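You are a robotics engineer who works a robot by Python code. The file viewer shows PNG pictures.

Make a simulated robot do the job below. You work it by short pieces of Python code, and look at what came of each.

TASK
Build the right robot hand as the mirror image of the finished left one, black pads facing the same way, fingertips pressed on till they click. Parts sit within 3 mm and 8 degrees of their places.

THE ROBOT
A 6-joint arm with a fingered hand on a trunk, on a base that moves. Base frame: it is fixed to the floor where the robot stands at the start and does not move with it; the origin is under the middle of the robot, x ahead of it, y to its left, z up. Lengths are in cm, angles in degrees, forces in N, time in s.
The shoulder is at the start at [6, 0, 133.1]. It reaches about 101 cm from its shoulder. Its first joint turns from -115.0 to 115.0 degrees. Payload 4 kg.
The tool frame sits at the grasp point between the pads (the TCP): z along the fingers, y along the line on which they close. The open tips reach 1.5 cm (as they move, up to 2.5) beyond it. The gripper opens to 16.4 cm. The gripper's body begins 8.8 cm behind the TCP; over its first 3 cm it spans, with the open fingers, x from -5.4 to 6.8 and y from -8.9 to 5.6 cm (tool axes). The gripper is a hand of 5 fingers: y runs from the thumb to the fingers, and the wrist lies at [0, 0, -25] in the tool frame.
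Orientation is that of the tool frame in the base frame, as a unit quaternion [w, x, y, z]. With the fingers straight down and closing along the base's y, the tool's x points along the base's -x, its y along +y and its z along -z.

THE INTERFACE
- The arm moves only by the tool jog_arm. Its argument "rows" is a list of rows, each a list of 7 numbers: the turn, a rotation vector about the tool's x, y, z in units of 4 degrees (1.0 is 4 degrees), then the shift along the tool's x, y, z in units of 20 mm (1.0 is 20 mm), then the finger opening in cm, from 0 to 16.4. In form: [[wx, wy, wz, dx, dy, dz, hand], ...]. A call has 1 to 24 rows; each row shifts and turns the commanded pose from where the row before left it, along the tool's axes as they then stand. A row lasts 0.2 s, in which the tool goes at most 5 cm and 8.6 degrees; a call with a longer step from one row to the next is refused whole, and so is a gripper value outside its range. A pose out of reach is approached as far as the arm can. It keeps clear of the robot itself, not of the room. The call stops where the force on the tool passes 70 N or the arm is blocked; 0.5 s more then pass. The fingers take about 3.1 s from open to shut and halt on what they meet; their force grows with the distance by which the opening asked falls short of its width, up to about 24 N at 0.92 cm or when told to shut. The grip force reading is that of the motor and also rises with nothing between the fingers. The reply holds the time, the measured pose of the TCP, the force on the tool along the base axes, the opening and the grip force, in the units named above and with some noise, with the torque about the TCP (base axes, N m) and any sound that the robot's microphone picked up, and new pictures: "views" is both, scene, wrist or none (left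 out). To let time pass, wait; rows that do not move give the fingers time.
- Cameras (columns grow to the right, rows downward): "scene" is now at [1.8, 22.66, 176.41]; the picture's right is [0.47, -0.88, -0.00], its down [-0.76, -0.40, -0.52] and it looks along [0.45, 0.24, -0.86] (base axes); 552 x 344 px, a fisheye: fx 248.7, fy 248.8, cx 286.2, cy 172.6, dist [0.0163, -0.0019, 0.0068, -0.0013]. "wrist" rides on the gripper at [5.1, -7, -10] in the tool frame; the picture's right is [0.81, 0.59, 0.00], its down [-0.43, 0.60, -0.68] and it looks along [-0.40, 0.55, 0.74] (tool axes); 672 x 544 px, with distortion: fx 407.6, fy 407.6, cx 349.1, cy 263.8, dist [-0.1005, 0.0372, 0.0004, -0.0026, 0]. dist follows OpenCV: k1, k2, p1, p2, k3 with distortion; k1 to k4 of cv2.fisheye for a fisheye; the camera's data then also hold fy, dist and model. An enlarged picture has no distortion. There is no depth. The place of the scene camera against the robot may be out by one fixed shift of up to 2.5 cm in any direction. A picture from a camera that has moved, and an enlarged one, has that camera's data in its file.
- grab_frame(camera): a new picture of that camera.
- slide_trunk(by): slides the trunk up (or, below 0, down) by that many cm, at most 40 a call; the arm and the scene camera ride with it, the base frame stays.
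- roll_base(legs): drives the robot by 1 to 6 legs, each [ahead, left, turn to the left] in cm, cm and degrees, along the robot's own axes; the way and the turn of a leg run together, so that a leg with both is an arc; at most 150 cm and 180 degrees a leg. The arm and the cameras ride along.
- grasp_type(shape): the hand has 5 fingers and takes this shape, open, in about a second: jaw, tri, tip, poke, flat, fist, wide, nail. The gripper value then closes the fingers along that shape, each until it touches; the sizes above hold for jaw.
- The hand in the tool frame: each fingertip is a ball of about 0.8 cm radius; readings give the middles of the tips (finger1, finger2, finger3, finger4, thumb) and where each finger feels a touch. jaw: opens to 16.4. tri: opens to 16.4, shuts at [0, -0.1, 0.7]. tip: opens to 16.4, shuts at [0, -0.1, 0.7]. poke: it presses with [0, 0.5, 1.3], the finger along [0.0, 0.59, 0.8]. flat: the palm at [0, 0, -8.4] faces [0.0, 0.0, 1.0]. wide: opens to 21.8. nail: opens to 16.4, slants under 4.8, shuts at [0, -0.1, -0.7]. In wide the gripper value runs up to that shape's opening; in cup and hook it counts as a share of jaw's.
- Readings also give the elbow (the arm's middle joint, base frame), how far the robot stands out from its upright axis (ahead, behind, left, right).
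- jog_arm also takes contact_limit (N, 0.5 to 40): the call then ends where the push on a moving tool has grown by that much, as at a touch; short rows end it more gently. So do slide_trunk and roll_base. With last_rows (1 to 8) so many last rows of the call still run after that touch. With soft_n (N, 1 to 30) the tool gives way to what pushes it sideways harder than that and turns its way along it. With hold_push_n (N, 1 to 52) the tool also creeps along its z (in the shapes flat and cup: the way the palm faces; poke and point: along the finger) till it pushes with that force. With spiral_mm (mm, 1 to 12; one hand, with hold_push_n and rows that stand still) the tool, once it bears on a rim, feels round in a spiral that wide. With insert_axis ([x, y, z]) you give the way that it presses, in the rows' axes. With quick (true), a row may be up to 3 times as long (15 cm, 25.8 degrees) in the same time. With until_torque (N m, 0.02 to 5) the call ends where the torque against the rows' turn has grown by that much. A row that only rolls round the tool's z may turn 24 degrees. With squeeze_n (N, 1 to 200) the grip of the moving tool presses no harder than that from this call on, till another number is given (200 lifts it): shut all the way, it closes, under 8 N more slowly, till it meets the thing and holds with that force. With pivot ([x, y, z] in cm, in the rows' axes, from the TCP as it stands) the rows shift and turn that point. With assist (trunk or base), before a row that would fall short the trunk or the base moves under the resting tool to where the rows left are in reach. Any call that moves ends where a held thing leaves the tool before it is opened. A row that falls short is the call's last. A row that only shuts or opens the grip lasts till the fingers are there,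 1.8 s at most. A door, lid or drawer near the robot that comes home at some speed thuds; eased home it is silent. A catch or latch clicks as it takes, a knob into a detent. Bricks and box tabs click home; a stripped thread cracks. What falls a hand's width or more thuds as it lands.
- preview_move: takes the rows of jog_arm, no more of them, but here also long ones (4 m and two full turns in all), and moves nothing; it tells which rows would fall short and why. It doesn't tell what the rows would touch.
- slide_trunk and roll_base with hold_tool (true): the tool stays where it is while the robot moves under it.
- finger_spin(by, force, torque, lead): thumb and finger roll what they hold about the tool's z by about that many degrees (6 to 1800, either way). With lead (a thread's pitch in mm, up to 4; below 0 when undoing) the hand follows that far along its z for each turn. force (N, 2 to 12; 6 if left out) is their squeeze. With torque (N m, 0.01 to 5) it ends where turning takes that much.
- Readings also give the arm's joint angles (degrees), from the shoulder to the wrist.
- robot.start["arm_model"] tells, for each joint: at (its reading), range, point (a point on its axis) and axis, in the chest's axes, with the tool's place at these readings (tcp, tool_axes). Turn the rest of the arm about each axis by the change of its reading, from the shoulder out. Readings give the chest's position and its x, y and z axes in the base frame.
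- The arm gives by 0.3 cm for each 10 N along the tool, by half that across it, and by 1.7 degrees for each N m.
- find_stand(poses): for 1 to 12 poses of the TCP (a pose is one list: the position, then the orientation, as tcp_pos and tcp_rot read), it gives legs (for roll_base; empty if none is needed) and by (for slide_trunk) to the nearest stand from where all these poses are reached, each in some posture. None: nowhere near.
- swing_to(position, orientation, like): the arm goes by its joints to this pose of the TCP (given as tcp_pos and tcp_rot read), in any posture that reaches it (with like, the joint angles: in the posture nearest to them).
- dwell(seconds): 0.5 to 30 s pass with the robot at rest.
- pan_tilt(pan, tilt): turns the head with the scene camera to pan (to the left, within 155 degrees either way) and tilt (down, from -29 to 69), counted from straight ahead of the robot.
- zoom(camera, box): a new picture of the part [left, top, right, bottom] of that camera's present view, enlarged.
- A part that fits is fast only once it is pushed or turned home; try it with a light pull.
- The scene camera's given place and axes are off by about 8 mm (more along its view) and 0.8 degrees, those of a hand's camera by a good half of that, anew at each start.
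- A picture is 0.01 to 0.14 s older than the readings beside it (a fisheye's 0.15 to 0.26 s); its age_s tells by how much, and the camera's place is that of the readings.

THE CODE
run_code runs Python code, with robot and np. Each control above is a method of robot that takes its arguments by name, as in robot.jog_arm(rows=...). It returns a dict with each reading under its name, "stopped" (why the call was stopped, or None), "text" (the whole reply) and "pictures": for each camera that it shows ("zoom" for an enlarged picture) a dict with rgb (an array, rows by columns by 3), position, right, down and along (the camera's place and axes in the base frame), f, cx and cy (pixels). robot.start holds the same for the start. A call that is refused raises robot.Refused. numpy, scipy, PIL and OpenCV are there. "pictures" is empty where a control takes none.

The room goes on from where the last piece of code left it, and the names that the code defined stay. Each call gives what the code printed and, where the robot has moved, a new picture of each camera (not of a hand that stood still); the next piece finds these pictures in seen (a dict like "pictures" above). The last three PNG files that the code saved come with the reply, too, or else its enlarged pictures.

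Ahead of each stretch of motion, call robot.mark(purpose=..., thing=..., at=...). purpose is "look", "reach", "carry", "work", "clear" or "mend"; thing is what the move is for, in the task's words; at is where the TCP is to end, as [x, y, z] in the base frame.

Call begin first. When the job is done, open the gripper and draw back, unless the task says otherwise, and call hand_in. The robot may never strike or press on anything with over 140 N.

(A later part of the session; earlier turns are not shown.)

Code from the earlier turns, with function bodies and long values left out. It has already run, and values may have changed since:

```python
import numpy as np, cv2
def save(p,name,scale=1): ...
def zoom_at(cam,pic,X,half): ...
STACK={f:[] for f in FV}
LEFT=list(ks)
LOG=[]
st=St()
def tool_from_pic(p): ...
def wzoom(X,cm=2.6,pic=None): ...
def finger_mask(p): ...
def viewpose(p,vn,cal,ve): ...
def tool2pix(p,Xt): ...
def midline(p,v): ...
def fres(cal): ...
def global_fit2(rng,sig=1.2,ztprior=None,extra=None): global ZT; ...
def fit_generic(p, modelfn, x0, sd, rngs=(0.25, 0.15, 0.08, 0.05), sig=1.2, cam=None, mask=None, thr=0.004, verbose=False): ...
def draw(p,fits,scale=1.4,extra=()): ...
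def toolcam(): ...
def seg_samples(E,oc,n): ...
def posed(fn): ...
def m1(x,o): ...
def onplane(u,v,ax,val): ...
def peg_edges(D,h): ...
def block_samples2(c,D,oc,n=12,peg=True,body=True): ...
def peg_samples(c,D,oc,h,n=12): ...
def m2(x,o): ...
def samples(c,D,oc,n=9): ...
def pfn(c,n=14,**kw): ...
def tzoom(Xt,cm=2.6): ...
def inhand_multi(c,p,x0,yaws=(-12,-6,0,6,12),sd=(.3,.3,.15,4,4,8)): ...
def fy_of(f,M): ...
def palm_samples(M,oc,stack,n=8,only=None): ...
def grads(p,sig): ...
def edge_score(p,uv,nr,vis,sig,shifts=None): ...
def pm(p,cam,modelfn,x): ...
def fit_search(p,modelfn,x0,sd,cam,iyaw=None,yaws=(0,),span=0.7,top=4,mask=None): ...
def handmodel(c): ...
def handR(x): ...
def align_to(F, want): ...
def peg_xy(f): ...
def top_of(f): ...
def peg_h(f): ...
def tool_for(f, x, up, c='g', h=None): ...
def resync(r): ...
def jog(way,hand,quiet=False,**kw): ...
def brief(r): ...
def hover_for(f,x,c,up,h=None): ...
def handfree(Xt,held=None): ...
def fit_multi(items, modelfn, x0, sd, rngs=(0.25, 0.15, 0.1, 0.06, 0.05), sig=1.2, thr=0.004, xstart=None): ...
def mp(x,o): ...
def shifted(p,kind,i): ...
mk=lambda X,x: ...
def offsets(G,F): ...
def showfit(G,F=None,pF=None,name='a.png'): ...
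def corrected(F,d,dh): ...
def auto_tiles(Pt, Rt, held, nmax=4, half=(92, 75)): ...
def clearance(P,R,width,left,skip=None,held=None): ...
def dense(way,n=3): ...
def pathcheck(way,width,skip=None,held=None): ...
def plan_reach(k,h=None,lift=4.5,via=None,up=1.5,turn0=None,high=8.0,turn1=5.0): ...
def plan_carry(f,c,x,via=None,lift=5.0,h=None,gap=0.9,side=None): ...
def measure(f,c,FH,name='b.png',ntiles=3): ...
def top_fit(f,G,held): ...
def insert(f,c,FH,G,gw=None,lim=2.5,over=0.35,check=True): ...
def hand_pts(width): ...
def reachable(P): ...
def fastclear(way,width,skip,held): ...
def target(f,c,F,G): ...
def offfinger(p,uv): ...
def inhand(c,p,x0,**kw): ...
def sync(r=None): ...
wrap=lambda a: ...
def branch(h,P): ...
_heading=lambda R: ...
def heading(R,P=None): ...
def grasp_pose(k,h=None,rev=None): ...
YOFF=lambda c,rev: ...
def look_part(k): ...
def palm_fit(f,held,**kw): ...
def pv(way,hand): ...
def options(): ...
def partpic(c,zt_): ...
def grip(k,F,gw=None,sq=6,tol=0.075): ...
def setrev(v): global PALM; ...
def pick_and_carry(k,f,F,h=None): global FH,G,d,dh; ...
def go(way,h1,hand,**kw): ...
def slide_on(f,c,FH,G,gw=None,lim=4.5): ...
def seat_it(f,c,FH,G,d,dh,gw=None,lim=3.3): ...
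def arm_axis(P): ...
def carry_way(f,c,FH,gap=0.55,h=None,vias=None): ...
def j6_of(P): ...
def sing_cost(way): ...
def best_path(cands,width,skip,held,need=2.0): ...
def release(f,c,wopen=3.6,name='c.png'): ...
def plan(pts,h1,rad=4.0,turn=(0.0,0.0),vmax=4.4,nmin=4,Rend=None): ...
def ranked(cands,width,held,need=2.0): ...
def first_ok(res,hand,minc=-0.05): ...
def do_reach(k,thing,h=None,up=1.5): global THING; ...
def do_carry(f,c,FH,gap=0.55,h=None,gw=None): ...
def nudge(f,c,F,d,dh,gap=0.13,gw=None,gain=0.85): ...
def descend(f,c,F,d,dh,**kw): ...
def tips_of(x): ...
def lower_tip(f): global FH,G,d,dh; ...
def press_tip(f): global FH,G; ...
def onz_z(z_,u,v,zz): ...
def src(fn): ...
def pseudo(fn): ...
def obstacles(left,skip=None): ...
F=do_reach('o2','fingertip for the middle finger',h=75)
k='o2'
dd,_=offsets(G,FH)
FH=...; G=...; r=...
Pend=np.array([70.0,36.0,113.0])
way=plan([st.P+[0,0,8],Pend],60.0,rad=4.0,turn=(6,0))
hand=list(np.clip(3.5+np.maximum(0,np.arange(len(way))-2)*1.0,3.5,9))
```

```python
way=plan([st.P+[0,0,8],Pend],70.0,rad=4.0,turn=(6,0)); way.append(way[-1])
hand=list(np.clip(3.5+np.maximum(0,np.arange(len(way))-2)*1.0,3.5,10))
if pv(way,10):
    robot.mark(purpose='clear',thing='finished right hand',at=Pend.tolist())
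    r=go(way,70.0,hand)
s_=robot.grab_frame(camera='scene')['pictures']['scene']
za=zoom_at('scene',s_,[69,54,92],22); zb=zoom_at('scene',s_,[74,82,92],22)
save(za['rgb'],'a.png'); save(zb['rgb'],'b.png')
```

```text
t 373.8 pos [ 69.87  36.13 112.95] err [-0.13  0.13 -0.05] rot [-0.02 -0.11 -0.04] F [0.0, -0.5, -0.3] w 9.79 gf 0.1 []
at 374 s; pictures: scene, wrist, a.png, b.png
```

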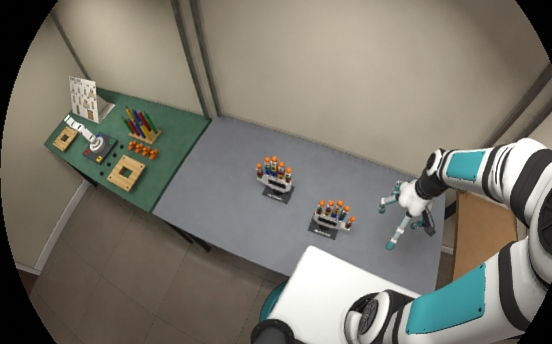

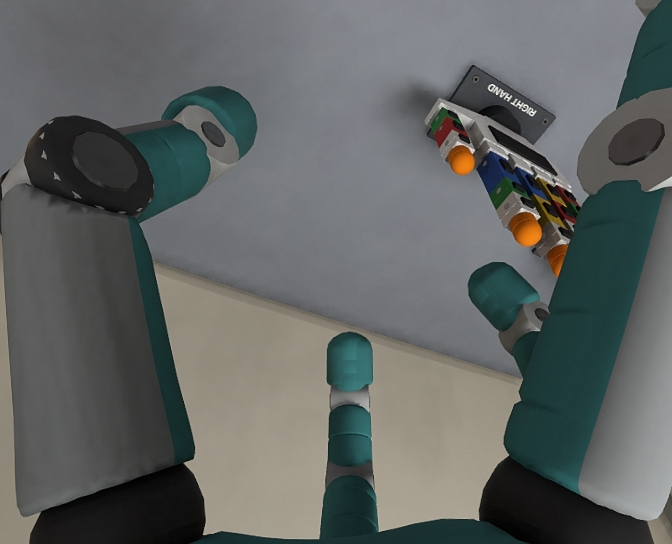

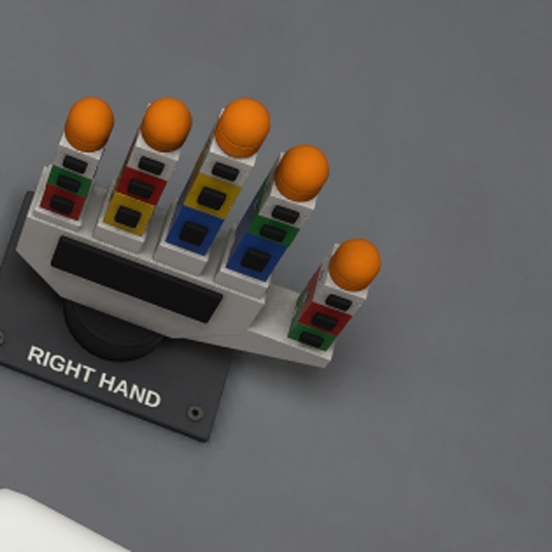

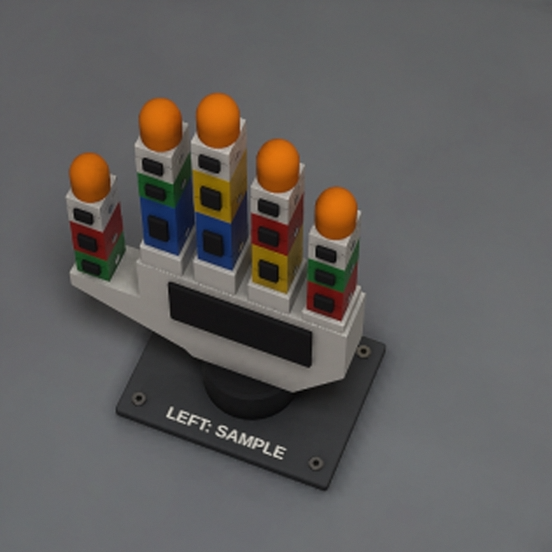

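```python
z1=robot.zoom(camera='wrist',box=[410,80,610,290])['pictures']['zoom']; save(z1['rgb'],'a.png')
z2=zoom_at('scene',s_,[69,54,96],15); save(z2['rgb'],'b.png')
print(sum('heard: snap' in x['text'] for x in LOG), [(x['t'],[l for l in x['text'].split('\n') if 'heard' in l]) for x in LOG if 'heard' in x['text']])
print(max(np.linalg.norm(x['contact_force']) for x in LOG))
```

```text
5 [(81.9, ['heard: snap']), (272.0, ['heard: snap']), (334.1, ['heard: snap']), (352.7, ['heard: snap']), (369.4, ['heard: snap'])]
4.739198244429114
at 374 s; pictures: a.png, b.png
```

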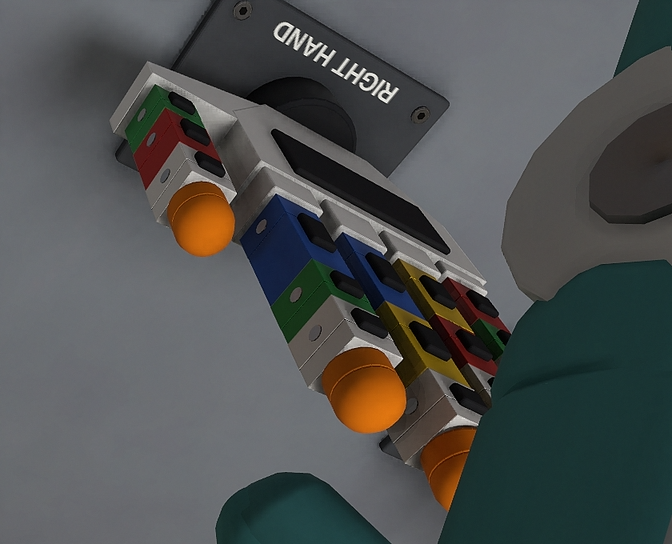

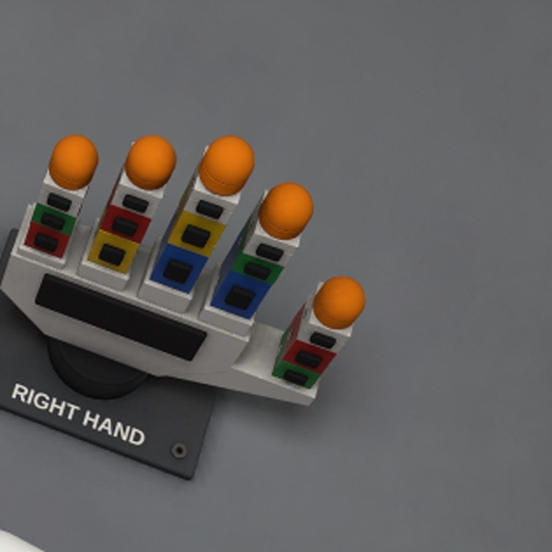

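Request:
hand_in()

```text
Handed in.
```

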